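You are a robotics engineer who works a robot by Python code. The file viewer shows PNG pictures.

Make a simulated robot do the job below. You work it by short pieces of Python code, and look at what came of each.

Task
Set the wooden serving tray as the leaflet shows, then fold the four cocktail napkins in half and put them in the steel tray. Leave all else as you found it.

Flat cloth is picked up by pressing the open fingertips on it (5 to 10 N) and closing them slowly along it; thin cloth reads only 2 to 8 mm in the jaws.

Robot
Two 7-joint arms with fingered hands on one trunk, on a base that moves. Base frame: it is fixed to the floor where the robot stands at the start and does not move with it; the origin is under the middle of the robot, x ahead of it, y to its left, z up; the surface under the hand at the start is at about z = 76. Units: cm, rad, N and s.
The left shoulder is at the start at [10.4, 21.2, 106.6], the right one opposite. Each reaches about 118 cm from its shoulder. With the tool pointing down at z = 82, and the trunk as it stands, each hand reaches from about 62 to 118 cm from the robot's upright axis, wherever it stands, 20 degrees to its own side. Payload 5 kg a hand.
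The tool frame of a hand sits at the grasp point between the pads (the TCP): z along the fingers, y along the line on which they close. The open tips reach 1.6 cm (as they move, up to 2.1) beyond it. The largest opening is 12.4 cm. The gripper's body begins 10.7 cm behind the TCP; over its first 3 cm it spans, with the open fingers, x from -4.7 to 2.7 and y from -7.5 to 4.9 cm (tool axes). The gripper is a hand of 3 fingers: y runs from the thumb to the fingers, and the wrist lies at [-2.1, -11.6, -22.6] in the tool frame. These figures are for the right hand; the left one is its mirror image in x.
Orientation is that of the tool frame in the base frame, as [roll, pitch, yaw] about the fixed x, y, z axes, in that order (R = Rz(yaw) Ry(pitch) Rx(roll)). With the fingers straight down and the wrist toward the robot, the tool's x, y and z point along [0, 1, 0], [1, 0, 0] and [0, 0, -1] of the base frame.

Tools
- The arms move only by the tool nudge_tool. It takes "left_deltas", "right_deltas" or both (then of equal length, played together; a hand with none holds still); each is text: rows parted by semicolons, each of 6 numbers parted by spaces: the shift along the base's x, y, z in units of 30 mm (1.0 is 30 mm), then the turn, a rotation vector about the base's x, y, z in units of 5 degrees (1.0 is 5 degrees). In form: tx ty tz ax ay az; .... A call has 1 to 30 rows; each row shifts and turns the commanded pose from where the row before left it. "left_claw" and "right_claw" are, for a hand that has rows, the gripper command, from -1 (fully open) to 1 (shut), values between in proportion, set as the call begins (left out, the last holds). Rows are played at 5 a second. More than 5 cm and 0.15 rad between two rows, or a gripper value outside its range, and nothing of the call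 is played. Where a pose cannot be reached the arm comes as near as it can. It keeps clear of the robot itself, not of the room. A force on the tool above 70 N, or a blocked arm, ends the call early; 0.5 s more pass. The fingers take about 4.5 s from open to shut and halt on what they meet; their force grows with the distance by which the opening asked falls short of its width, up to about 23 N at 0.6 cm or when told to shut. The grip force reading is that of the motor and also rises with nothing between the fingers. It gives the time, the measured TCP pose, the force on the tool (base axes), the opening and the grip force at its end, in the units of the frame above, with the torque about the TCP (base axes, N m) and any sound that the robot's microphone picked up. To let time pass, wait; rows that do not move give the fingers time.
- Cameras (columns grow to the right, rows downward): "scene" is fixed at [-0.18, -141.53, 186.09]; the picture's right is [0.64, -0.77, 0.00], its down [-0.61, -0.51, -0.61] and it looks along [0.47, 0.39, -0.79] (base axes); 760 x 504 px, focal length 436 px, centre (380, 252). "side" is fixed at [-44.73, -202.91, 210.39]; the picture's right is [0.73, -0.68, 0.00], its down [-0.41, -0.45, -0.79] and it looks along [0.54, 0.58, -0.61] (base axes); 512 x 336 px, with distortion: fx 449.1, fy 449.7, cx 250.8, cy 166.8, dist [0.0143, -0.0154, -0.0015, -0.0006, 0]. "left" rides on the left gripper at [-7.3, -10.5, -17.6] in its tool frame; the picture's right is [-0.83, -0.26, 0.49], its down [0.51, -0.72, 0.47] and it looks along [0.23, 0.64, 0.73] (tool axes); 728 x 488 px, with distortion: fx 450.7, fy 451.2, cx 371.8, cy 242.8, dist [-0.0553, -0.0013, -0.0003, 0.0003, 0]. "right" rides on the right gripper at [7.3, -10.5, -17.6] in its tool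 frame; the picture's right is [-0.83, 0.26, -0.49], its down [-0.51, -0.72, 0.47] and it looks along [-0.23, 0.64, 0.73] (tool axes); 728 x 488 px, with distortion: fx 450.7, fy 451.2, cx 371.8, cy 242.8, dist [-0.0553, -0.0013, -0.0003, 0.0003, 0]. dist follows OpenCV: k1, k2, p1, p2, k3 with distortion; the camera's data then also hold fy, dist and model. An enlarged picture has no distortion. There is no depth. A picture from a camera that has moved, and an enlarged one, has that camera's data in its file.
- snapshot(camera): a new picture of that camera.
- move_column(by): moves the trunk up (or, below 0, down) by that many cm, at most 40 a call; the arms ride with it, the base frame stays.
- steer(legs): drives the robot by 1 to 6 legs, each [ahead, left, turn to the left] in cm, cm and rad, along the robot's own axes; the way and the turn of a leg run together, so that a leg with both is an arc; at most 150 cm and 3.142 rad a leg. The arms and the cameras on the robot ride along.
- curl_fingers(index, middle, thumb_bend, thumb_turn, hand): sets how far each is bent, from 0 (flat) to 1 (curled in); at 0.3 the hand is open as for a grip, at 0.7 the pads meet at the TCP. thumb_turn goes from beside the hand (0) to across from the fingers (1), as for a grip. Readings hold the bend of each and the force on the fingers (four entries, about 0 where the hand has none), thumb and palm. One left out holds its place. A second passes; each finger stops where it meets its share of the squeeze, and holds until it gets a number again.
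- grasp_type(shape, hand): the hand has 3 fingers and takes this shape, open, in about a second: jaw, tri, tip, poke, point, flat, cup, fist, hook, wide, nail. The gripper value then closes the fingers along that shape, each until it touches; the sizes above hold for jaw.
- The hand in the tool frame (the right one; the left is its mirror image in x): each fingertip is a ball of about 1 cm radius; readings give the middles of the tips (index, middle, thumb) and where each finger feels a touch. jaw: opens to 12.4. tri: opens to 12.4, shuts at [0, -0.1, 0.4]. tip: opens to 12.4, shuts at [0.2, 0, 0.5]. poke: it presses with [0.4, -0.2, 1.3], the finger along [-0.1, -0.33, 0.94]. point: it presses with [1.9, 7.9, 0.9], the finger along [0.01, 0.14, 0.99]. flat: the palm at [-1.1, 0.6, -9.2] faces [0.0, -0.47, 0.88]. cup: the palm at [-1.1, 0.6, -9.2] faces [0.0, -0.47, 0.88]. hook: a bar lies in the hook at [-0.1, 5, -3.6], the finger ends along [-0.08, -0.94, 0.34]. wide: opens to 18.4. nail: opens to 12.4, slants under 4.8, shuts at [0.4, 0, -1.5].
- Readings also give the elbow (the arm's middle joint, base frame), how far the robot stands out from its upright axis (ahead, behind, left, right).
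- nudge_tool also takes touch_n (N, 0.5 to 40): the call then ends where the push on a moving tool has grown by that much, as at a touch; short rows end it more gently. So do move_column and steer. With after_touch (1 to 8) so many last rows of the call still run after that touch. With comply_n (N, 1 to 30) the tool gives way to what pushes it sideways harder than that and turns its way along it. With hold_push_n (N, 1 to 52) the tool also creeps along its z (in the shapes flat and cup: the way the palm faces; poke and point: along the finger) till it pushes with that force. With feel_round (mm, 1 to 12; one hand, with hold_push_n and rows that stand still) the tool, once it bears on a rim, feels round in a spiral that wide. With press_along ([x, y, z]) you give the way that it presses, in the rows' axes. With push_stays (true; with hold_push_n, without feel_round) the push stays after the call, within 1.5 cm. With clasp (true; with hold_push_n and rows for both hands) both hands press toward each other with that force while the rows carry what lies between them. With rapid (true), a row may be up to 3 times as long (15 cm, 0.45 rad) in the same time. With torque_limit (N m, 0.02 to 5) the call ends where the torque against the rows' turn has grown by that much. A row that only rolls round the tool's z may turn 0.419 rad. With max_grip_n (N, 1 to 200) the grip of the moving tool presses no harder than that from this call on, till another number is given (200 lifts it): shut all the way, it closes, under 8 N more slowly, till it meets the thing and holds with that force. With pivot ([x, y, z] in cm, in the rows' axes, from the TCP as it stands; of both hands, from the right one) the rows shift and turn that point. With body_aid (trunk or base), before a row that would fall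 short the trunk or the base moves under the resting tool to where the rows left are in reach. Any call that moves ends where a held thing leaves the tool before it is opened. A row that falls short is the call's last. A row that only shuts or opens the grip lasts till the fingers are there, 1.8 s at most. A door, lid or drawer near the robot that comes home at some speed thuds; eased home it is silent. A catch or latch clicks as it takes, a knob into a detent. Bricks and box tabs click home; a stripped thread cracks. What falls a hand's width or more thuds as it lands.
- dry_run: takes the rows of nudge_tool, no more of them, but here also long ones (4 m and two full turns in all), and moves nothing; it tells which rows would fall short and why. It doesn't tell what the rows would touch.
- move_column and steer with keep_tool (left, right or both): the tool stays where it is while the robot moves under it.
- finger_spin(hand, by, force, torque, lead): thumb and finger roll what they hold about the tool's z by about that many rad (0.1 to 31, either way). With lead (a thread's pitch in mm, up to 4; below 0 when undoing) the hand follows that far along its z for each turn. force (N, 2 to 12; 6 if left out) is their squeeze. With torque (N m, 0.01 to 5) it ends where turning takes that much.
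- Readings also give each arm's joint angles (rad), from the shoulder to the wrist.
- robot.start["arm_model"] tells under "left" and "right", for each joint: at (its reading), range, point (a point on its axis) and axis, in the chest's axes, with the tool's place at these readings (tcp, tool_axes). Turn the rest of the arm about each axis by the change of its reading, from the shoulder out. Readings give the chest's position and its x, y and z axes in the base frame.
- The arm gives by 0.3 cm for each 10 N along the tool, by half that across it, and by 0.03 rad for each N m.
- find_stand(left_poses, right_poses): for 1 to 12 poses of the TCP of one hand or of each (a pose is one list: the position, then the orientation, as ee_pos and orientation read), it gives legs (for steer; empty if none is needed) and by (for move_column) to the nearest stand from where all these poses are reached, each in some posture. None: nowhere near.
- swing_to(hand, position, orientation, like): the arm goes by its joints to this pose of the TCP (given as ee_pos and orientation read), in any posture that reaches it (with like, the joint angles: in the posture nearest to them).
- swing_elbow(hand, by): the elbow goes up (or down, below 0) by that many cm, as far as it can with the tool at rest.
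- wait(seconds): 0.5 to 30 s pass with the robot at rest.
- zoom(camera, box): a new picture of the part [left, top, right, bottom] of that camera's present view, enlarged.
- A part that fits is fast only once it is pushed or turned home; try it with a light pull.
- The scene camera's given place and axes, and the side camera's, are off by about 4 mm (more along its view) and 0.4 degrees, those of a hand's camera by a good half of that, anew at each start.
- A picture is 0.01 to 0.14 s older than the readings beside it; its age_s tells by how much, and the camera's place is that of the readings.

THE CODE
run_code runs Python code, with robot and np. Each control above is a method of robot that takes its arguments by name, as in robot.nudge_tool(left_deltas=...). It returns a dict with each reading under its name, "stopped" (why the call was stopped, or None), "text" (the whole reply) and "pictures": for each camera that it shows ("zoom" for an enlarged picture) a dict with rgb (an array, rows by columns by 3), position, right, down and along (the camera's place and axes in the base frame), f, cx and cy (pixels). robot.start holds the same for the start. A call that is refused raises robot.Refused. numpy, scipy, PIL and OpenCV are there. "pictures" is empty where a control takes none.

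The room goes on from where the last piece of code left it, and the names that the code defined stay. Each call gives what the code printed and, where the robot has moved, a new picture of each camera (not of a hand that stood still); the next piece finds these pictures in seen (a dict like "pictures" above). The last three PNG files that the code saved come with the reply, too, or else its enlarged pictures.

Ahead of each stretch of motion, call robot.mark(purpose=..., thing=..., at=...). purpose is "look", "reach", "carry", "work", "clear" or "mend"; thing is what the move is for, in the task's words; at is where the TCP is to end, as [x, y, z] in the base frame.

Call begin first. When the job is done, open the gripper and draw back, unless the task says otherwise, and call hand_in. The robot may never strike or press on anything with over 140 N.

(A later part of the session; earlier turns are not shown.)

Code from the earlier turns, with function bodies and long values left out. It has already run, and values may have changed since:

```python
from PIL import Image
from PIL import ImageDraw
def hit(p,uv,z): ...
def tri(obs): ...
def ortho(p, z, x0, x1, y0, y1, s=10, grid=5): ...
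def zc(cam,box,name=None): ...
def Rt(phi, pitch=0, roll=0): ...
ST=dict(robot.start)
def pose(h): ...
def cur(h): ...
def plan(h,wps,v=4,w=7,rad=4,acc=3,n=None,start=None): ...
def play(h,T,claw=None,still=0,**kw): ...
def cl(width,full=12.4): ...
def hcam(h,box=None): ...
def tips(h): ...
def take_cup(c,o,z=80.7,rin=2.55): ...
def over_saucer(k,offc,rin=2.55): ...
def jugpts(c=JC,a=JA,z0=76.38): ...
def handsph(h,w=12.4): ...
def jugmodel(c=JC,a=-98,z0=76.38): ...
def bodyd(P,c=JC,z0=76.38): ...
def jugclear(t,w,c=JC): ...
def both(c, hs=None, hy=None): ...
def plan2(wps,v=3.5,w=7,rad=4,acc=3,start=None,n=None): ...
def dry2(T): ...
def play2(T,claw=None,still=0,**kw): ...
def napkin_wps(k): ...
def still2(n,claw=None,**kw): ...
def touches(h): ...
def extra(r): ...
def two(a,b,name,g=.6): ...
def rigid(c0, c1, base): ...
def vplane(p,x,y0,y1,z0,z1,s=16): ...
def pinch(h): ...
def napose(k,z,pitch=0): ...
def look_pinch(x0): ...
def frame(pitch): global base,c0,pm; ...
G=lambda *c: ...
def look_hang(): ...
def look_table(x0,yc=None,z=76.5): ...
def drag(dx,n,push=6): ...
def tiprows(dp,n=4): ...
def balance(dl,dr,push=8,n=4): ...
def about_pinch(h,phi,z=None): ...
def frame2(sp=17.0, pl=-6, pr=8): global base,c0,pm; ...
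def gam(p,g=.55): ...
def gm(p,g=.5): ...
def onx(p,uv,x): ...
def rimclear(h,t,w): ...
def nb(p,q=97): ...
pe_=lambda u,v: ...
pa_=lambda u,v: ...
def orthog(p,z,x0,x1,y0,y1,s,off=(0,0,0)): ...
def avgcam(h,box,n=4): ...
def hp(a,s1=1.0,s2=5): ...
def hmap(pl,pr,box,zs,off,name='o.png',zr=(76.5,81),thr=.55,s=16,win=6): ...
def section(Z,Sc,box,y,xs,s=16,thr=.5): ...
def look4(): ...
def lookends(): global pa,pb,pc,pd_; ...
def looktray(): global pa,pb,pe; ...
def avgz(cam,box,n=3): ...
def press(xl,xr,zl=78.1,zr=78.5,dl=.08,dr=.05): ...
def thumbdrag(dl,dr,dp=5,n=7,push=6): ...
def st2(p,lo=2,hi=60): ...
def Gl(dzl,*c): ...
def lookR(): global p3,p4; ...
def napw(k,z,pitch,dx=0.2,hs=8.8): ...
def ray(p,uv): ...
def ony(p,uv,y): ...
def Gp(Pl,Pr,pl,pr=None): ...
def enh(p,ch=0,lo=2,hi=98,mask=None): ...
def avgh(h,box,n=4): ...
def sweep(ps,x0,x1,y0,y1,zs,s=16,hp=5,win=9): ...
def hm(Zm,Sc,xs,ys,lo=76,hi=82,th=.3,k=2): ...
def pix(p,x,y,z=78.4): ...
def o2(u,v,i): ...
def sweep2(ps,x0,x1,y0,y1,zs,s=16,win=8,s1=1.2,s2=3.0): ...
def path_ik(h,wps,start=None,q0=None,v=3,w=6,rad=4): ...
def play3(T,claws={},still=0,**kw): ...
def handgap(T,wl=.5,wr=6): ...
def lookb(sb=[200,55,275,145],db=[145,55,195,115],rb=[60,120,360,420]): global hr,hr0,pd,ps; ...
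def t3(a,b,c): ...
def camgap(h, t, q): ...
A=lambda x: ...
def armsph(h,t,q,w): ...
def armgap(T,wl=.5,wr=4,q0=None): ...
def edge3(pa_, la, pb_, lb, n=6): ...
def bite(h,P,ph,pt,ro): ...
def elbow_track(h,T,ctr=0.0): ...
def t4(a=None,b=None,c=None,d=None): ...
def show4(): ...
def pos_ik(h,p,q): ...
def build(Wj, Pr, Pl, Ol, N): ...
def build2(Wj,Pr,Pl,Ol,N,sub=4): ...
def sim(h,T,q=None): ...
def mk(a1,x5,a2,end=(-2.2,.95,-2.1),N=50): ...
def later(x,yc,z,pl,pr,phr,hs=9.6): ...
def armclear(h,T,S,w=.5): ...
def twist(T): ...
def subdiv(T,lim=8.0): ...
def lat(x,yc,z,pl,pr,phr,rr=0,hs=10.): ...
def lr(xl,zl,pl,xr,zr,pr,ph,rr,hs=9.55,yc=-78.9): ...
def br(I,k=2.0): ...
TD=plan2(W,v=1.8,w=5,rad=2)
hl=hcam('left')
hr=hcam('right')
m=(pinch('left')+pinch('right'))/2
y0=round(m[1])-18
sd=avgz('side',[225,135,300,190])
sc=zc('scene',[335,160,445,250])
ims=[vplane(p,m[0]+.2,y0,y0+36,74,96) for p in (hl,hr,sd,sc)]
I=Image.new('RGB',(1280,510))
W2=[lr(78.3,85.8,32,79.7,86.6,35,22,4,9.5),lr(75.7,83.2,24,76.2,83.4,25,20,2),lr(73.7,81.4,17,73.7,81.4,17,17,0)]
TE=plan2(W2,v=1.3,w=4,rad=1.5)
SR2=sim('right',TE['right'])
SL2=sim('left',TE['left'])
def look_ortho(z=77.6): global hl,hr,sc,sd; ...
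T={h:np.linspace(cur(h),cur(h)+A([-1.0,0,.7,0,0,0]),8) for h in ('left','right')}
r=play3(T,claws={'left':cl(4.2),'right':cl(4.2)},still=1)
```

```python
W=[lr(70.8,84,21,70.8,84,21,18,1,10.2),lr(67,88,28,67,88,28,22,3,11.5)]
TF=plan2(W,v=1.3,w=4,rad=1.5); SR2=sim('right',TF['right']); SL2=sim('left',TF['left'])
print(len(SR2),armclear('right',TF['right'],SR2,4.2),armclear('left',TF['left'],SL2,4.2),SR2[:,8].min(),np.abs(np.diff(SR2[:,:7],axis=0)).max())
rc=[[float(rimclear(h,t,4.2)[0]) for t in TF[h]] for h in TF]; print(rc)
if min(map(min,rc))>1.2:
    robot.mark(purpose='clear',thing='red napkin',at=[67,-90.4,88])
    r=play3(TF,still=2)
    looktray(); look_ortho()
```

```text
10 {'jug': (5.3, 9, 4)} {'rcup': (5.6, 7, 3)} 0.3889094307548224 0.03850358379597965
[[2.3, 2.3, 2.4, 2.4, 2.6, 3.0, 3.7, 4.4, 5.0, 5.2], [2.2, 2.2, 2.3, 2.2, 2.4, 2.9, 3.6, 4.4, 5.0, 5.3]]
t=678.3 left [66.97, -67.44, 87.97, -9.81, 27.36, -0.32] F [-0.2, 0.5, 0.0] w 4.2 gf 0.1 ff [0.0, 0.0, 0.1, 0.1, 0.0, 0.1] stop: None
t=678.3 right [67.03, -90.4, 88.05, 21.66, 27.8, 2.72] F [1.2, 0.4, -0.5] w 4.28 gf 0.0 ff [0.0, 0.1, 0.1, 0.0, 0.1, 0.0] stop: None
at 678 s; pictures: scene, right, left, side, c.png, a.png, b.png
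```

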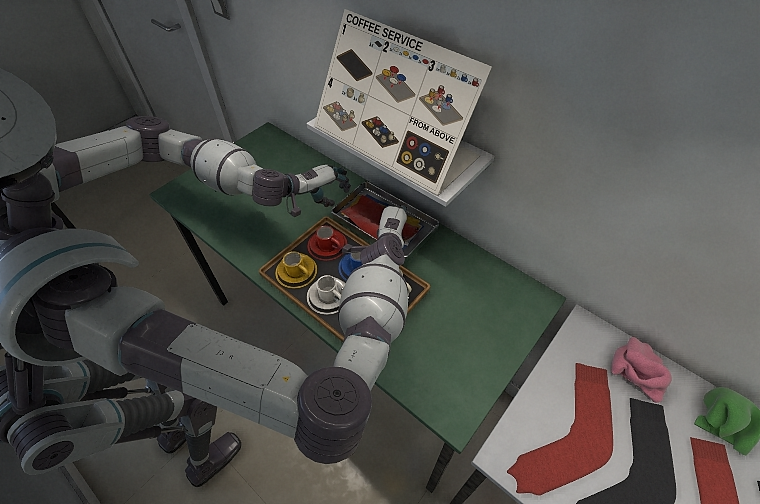

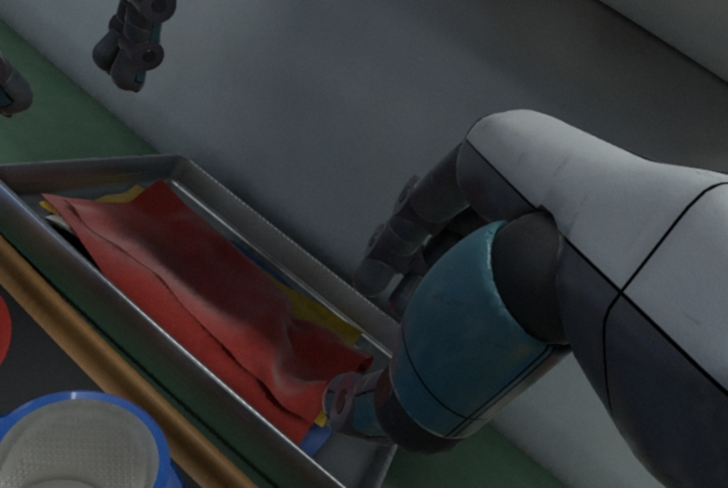

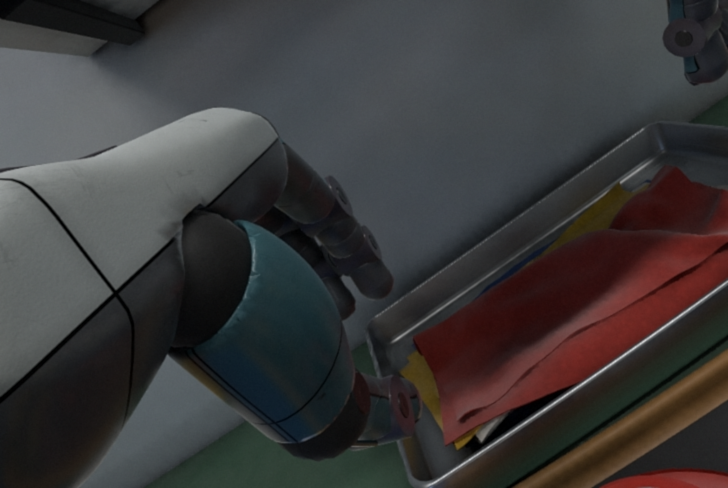

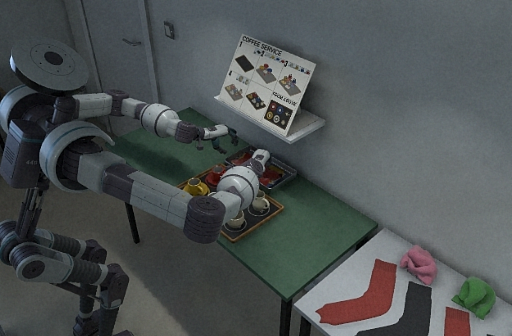

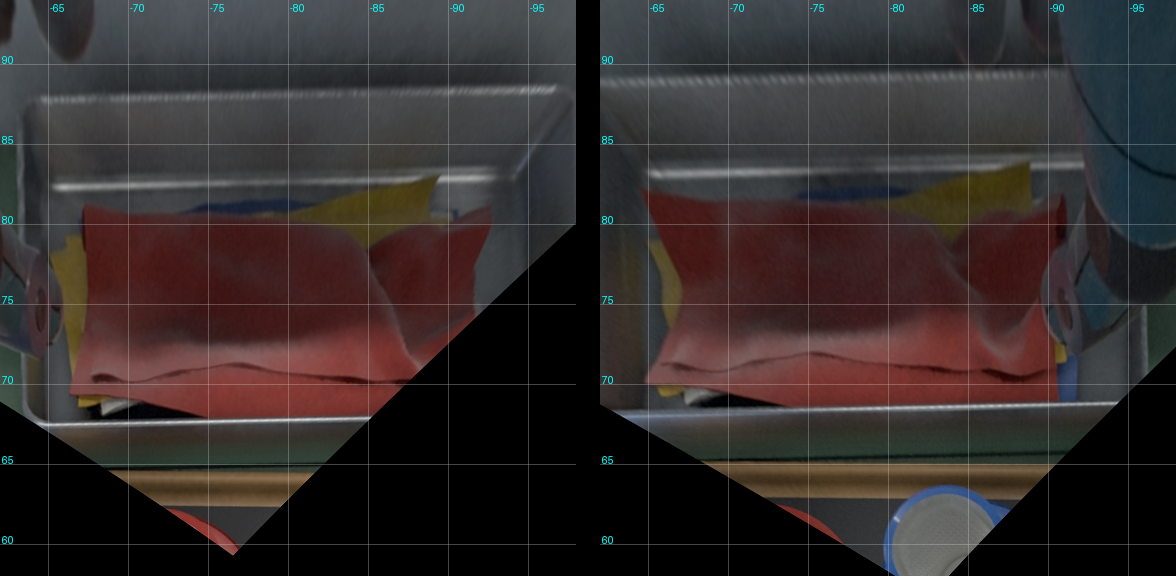

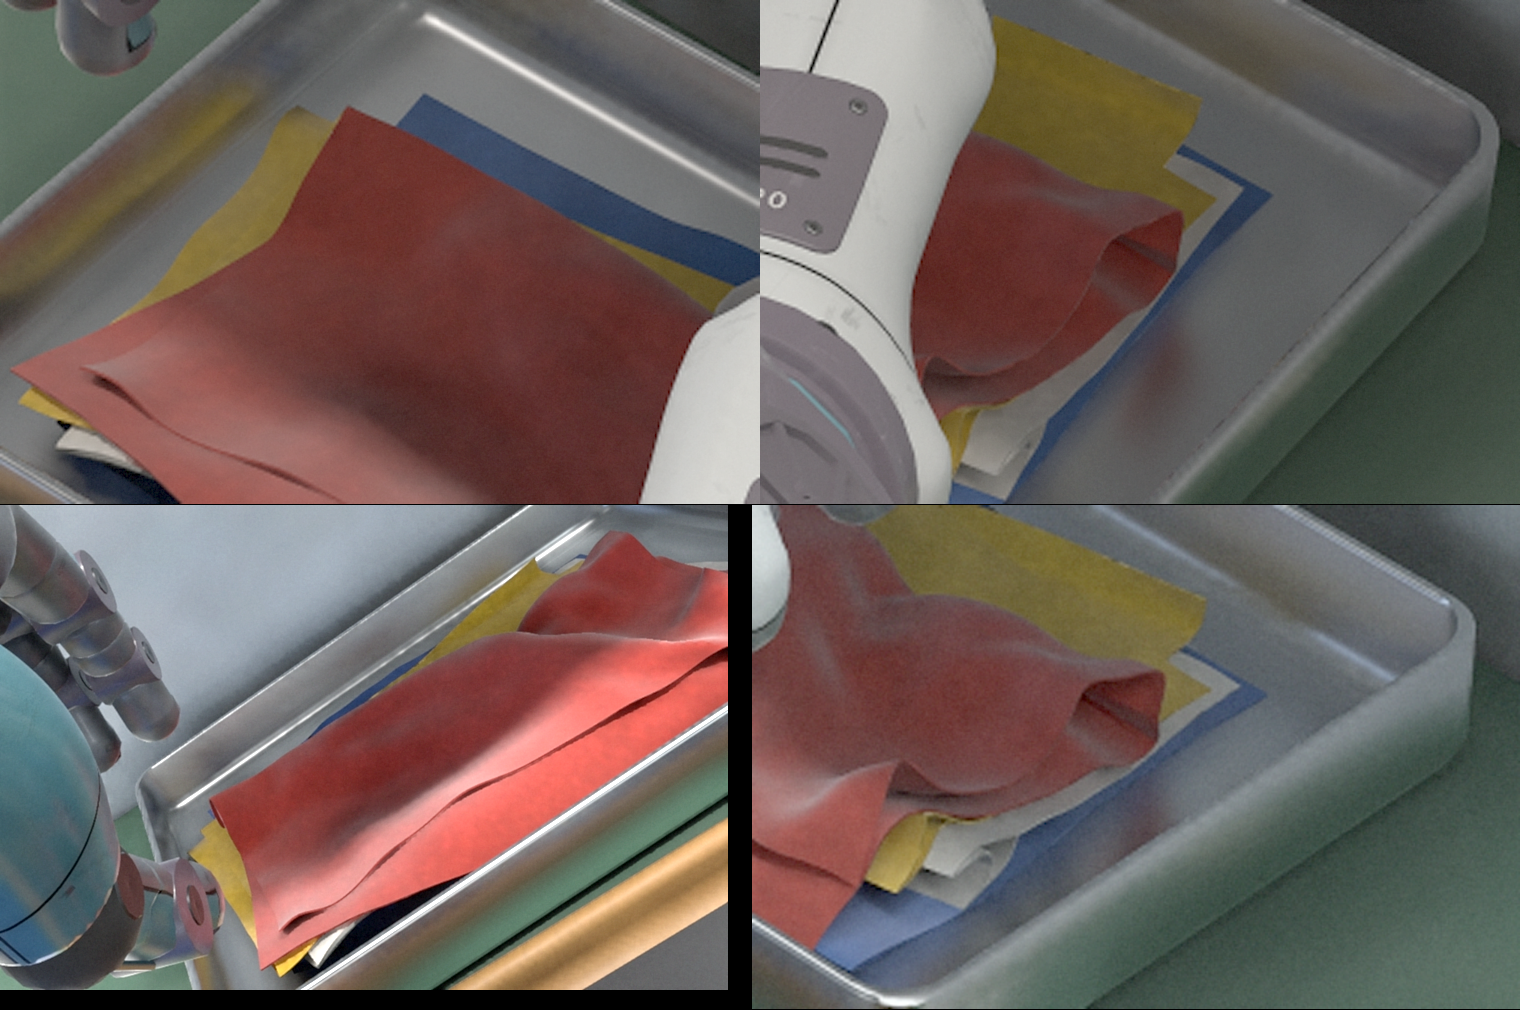

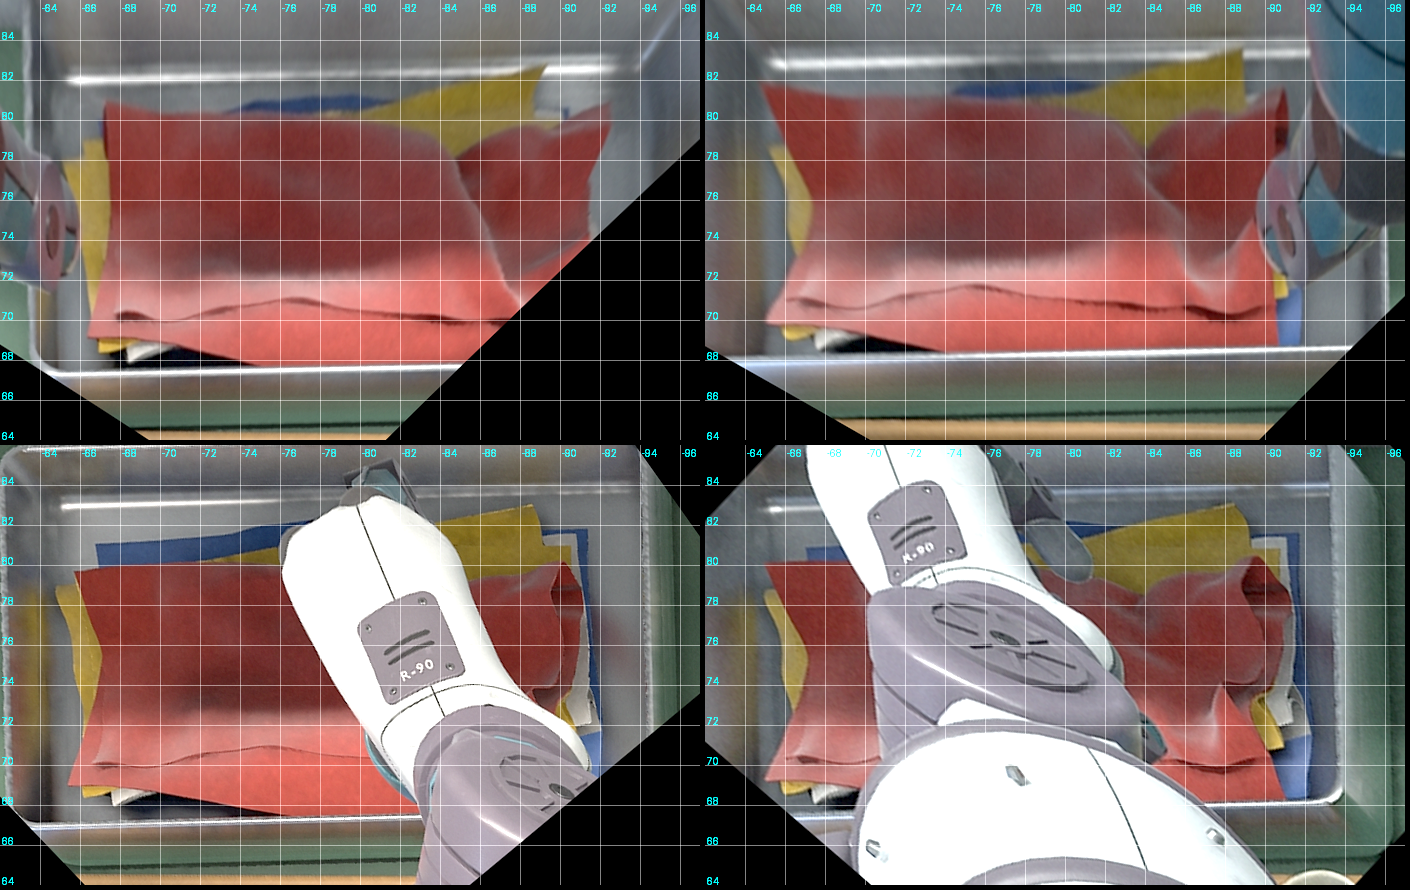

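```python
p1=avgh('right',[210,290,410,470],5); p2=avgh('left',[570,140,728,290],5); p3=avgz('side',[262,168,290,192],6); p4=avgz('scene',[392,218,428,250],4)
def grid(I,step=50):
    I=I.copy(); D=ImageDraw.Draw(I,'RGBA')
    for u in range(0,I.width,step): D.line([(u,0),(u,6)],fill=(0,255,255,255)); D.text((u+1,6),str(u),fill=(0,255,255,255))
    for v in range(0,I.height,step): D.line([(0,v),(6,v)],fill=(0,255,255,255)); D.text((8,v),str(v),fill=(0,255,255,255))
    return I
I=Image.new('RGB',(1500,1000)); I.paste(grid(nb(p1,99)),(0,0)); I.paste(grid(nb(p2,99)),(750,0)); I.paste(grid(nb(p4,99)),(0,495)); I.paste(grid(nb(p3,99)),(780,495)); I.save('a.png')
print([p['rgb'].shape for p in(p1,p2,p3,p4)])
```

```text
[(485, 728, 3), (485, 728, 3), (333, 512, 3), (504, 760, 3)]
at 678 s; pictures: a.png
```

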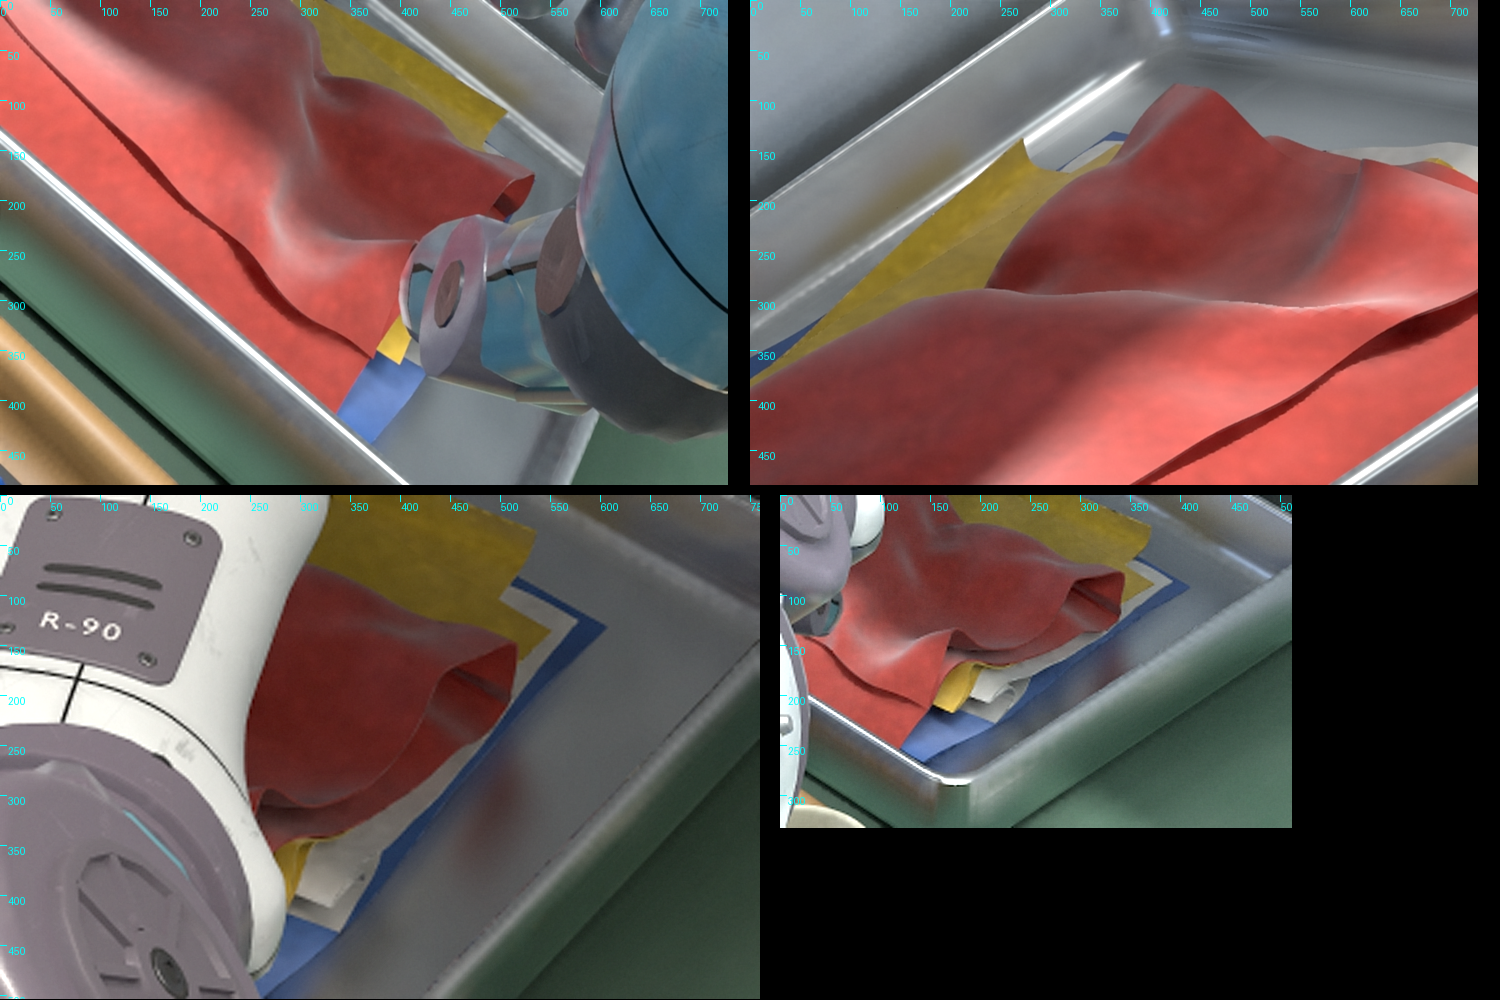

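```python
np.set_printoptions(precision=2)
F={'ridge peak':[(p1,(414,241)),(p2,(613,160)),(p3,(170,134)),(p4,(260,291))],
'top corner':[(p1,(372,358)),(p3,(148,212))],
'loop top far':[(p1,(533,177)),(p2,(425,85)),(p3,(341,79)),(p4,(514,146))],
'loop top near':[(p1,(507,179)),(p2,(460,88)),(p3,(294,83)),(p4,(446,172))],
'yellow corner':[(p1,(400,363)),(p3,(172,217))],
'blue corner':[(p1,(372,442)),(p3,(144,268))],
'blue far':[(p2,(362,131)),(p3,(408,92)),(p4,(606,131))],
'kink':[(p1,(315,75)),(p2,(236,288)),(p3,(180,30))]}
for k,o in F.items(): print(k,*tri(o))
print(hit(p1,(336,412),78.5),hit(p3,(120,254),78.5),hit(p1,(336,412),77.5),hit(p3,(120,254),77.5))
```

```text
ridge peak [ 72.13 -89.56  79.77] [array([-4.7,  4. ]), array([-8.6, -7.4]), array([ 0.7, -1.1]), array([-0.6,  4.6])]
top corner [ 70.17 -90.55  78.11] [array([-1. ,  1.6]), array([ 0.6, -1.3])]
loop top far [ 78.84 -90.96  79.21] [array([-0.2,  1.8]), array([-11.6,  -5.4]), array([-1.,  1.]), array([-0.8,  8.3])]
loop top near [ 77.02 -90.5   79.76] [array([1.7, 3.8]), array([-11.2,  -3.6]), array([-0.8,  0.6]), array([-2.8,  5.1])]
yellow corner [ 70.72 -91.15  77.99] [array([-1.8,  3. ]), array([ 1.1, -2.4])]
blue corner [ 68.93 -91.73  77.26] [array([-4.5,  7. ]), array([ 2.5, -4.8])]
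blue far [ 82.12 -91.12  76.91] [array([-9.4, -4.7]), array([-0.9,  2. ]), array([-0.4,  8.1])]
kink [ 77.57 -84.26  78.09] [array([10.3,  4. ]), array([-10.2,   1.8]), array([-7.,  3.])]
[ 67.92 -90.67  78.5 ] [ 67.58 -91.83  78.5 ] [ 68.89 -90.66  77.5 ] [ 68.43 -90.99  77.5 ]
at 678 s; pictures: none, as the robot has not moved
```

```python
for uv in [(120,254),(148,214),(155,195),(163,176),(180,167),(200,167),(230,165),(290,145),(337,125)]: print(uv,ony(p3,uv,-90.4))
p,R=pose('right'); tp=tips('right'); off=(tp-p)@R; print(off)
def thumb(X,ph=17,pt=15,rl=0):
    return np.r_[A(X)-Rt(ph,pt,rl)@off[2],ph,pt,rl]
for X in [(72.3,-89.2,82),(71.7,-89.2,79.9),(70,-89.3,79.5),(69.5,-89.3,81)]:
    t=thumb(X); print(t,rimclear('right',t,4.28),(t[:3]+off@Rt(*t[3:]).T).round(1).tolist())
```

```text
(120, 254) [ 69.  -90.4  76.8]
(148, 214) [ 70.3 -90.4  77.8]
(155, 195) [ 70.6 -90.4  78.5]
(163, 176) [ 71.  -90.4  79.1]
(180, 167) [ 71.8 -90.4  79. ]
(200, 167) [ 72.7 -90.4  78.5]
(230, 165) [ 74.2 -90.4  77.8]
(290, 145) [ 77.1 -90.4  77. ]
(337, 125) [ 79.4 -90.4  76.6]
[[ 0.79  3.11  0.54]
 [-1.61  3.1   0.52]
 [ 0.02 -3.12  0.32]]
[ 75.11 -88.36  83.12  17.    15.     0.  ] (np.float64(4.7), 3, np.float64(5.9)) [[77.9, -86.7, 83.4], [78.6, -89.0, 83.4], [72.3, -89.2, 82.0]]
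[ 74.51 -88.36  81.02  17.    15.     0.  ] (np.float64(3.0), 3, np.float64(5.2)) [[77.3, -86.7, 81.3], [78.0, -89.0, 81.3], [71.7, -89.2, 79.9]]
[ 72.81 -88.46  80.62  17.    15.     0.  ] (np.float64(1.3), 3, np.float64(6.5)) [[75.6, -86.8, 80.9], [76.3, -89.1, 80.9], [70.0, -89.3, 79.5]]
[ 72.31 -88.46  82.12  17.    15.     0.  ] (np.float64(2.1), 3, np.float64(7.6)) [[75.1, -86.8, 82.4], [75.8, -89.1, 82.4], [69.5, -89.3, 81.0]]
at 678 s; pictures: none, as the robot has not moved
```

```python
T=plan('right',[thumb((70.5,-89.6,84.2),19,22,1),thumb((72.9,-89.2,81.5))],v=1.6,w=5,rad=2); S=sim('right',T)
c=armclear('right',T,S,4.3); print(len(T),c,S[:,8].min(),min(rimclear('right',t,4.3)[0] for t in T))
if min(v[0] for v in c.values())>2:
    robot.mark(purpose='mend',thing='red napkin',at=[float(x) for x in T[-1][:3]])
    r=play('right',T,still=2)
def lookr():
    global p1,p2,p3,p4
    p1=avgh('right',[200,270,440,488],3); p2=avgh('left',[540,100,728,310],3); p3=avgz('side',[258,165,294,192],4); p4=avgz('scene',[386,212,430,252],3)
    I=Image.new('RGB',(1500,1000)); I.paste(grid(nb(p1,99)),(0,0)); I.paste(grid(nb(p2,99)),(750,0)); I.paste(grid(nb(p4,99)),(0,495)); I.paste(grid(nb(p3,99)),(780,495)); I.save('a.png')
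lookr(); print(tips('right'))
```

```text
10 {'jug': (5.4, 0, 4), 'shelf': (3.3, 9, 16), 'wall': (4.6, 9, 9), 'br2': (4.5, 9, 16), 'leaflet': (5.6, 9, 16)} 0.38128156997588647 4.4
t=680.6 right [75.64, -88.4, 82.6, 16.98, 14.99, 0.18] F [1.0, 0.4, -0.2] w 4.28 gf 0.0 ff [0.0, 0.0, 0.0, 0.0, 0.1, 0.0] stop: None
[[ 78.41 -86.72  82.89]
 [ 79.1  -89.02  82.89]
 [ 72.83 -89.24  81.48]]
at 681 s; pictures: scene, right, side, a.png
```

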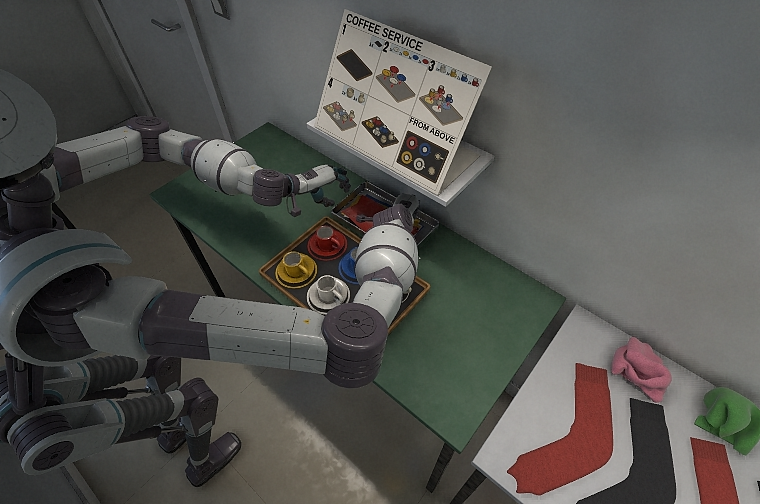

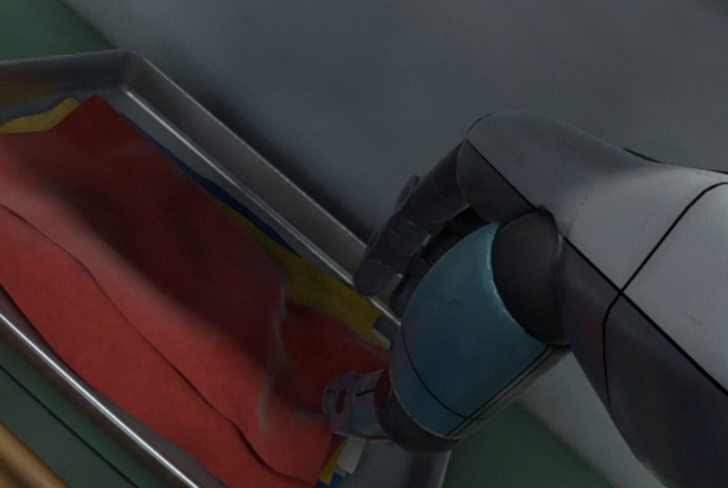

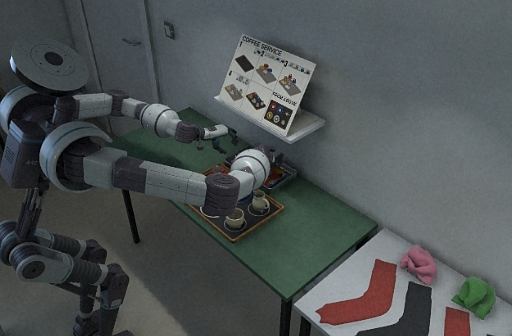

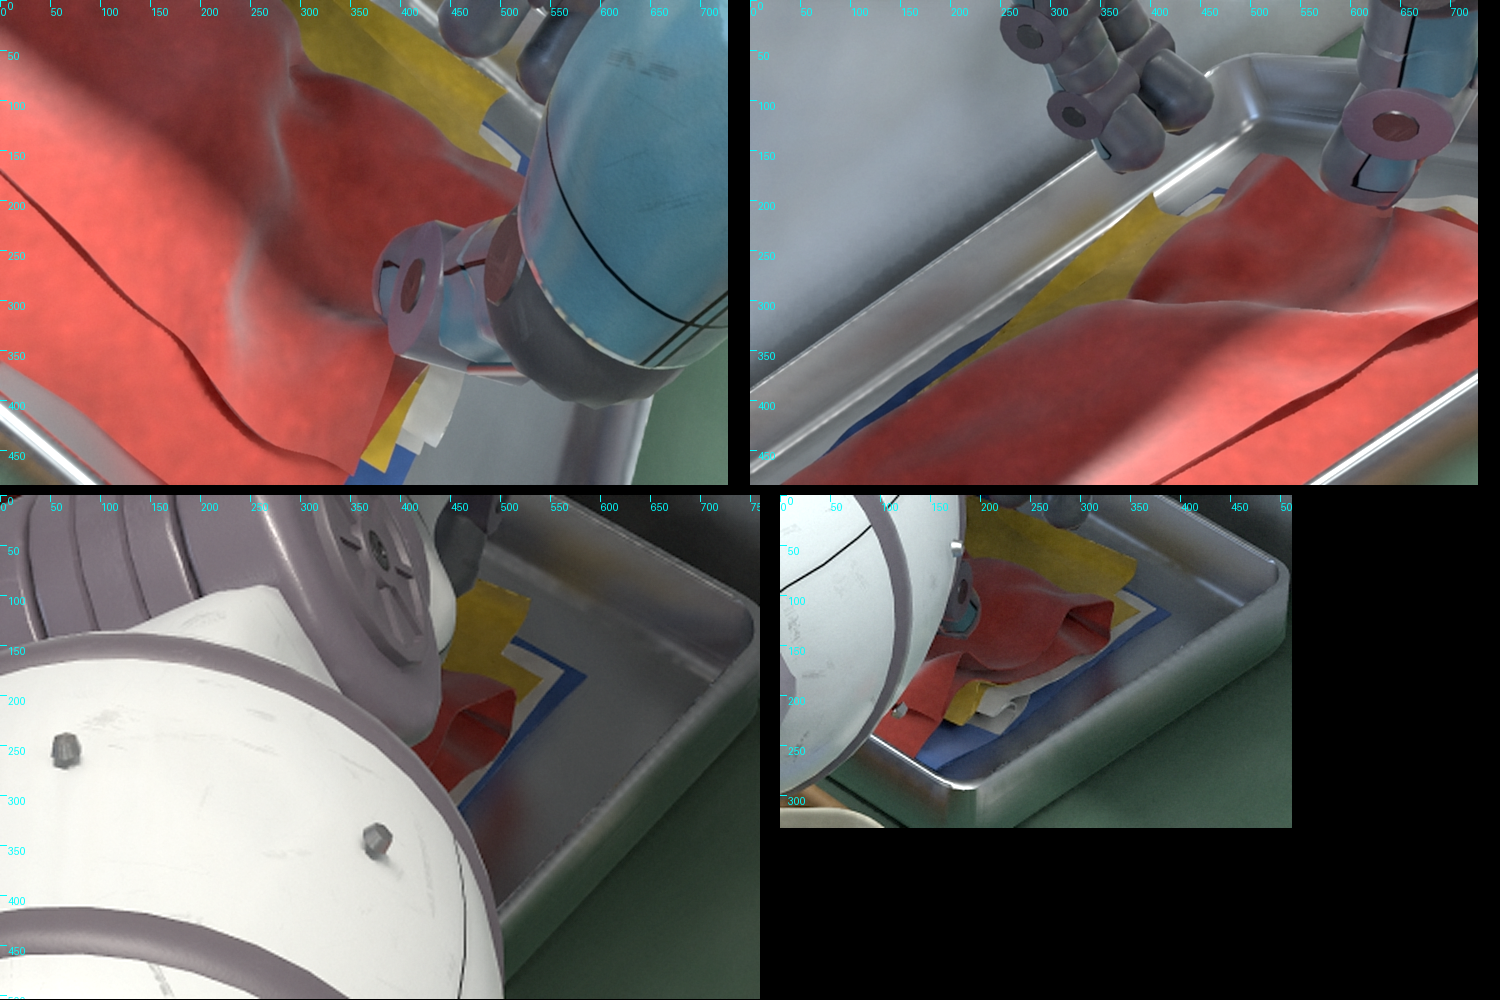

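```python
T=plan('right',[thumb((72.4,-89.1,80.3)),thumb((71.2,-89.1,80.1)),thumb((70.3,-89.2,79.8))],v=.5,w=5,rad=.5)
print(len(T),min(rimclear('right',t,4.3)[0] for t in T))
robot.mark(purpose='work',thing='red napkin',at=[float(x) for x in T[-1][:3]])
r=play('right',T,still=2); print(ST['right_mean force'])
lookr(); print(tips('right'))
```

```text
10 1.7
t=682.9 right [73.19, -88.31, 80.94, 16.98, 15.1, 0.18] F [1.0, 0.5, -0.3] w 4.28 gf 0.1 ff [0.0, 0.0, 0.0, 0.0, 0.0, 0.0] stop: None
[1.04, 0.4, -0.31]
[[ 75.96 -86.63  81.23]
 [ 76.65 -88.93  81.24]
 [ 70.38 -89.15  79.82]]
at 683 s; pictures: scene, right, side, a.png
```

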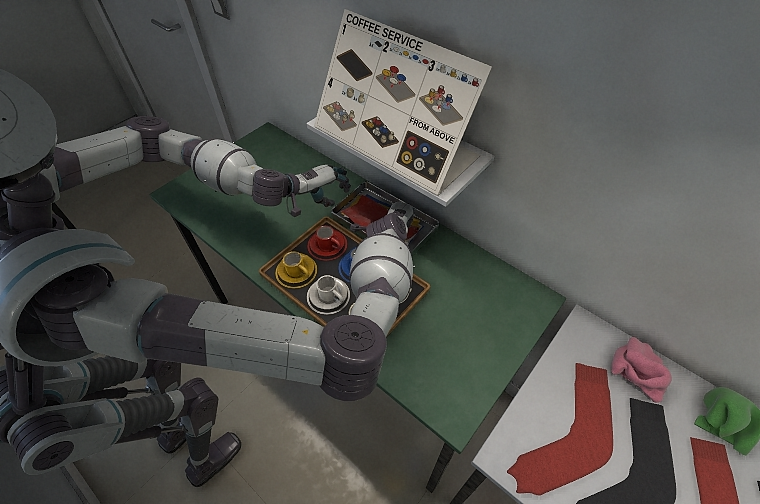

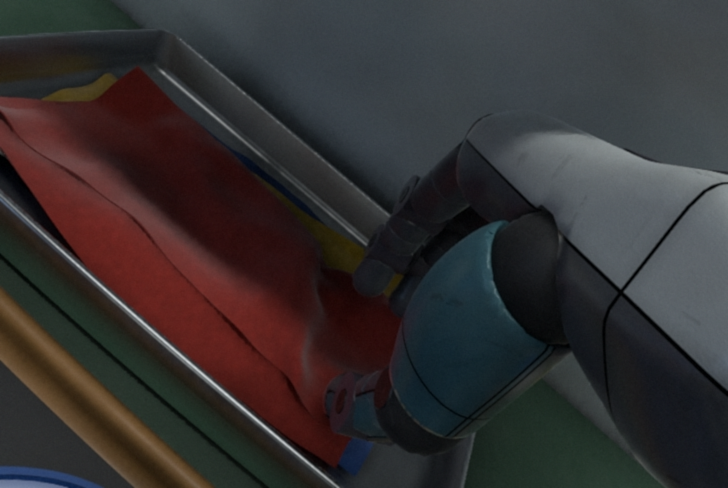

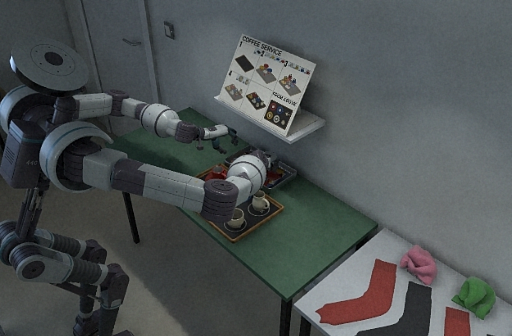

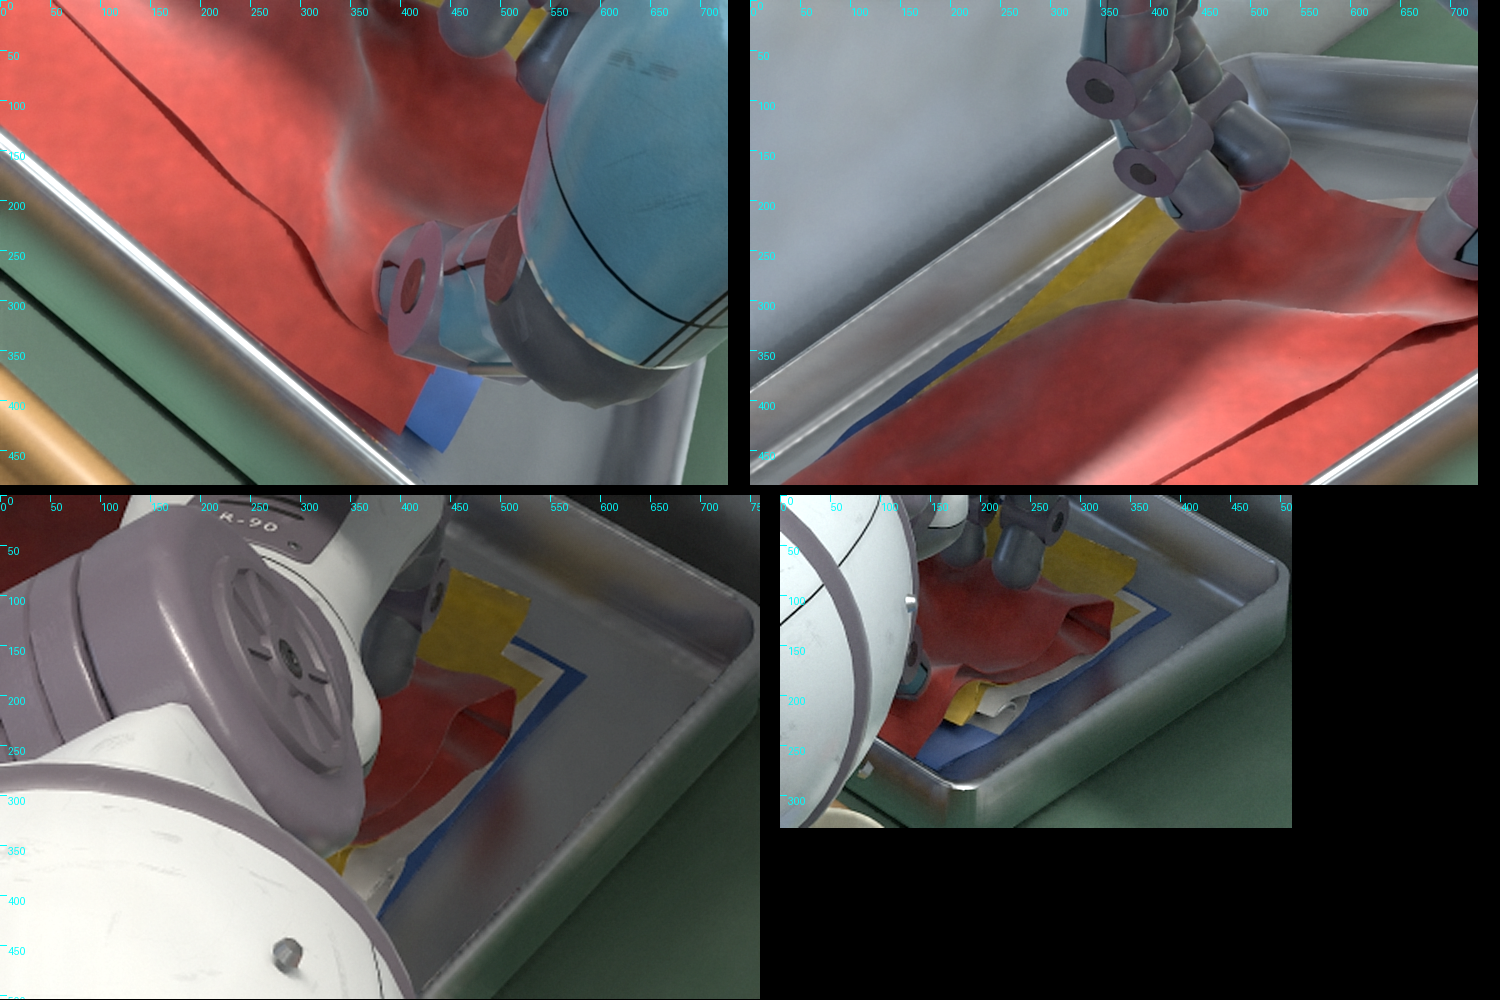

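```python
T=plan('right',[thumb((70.2,-89.3,82.2),18,19),A([67,-90.4,88,22,28,3])],v=1.6,w=5,rad=1.5); S=sim('right',T)
c=armclear('right',T,S,4.3); print(len(T),c,S[:,8].min(),min(rimclear('right',t,4.3)[0] for t in T))
robot.mark(purpose='clear',thing='red napkin',at=[67,-90.4,88])
r=play('right',T,still=1)
lookr(); look_ortho()
```

```text
10 {'jug': (5.3, 9, 4)} 0.38301963429931707 1.8
t=685.0 right [66.95, -90.4, 88.0, 22.1, 27.96, 2.98] F [1.1, 0.8, -0.1] w 4.28 gf 0.0 ff [0.0, 0.0, 0.0, 0.0, 0.1, 0.0] stop: None
at 685 s; pictures: scene, right, side, a.png, b.png
```

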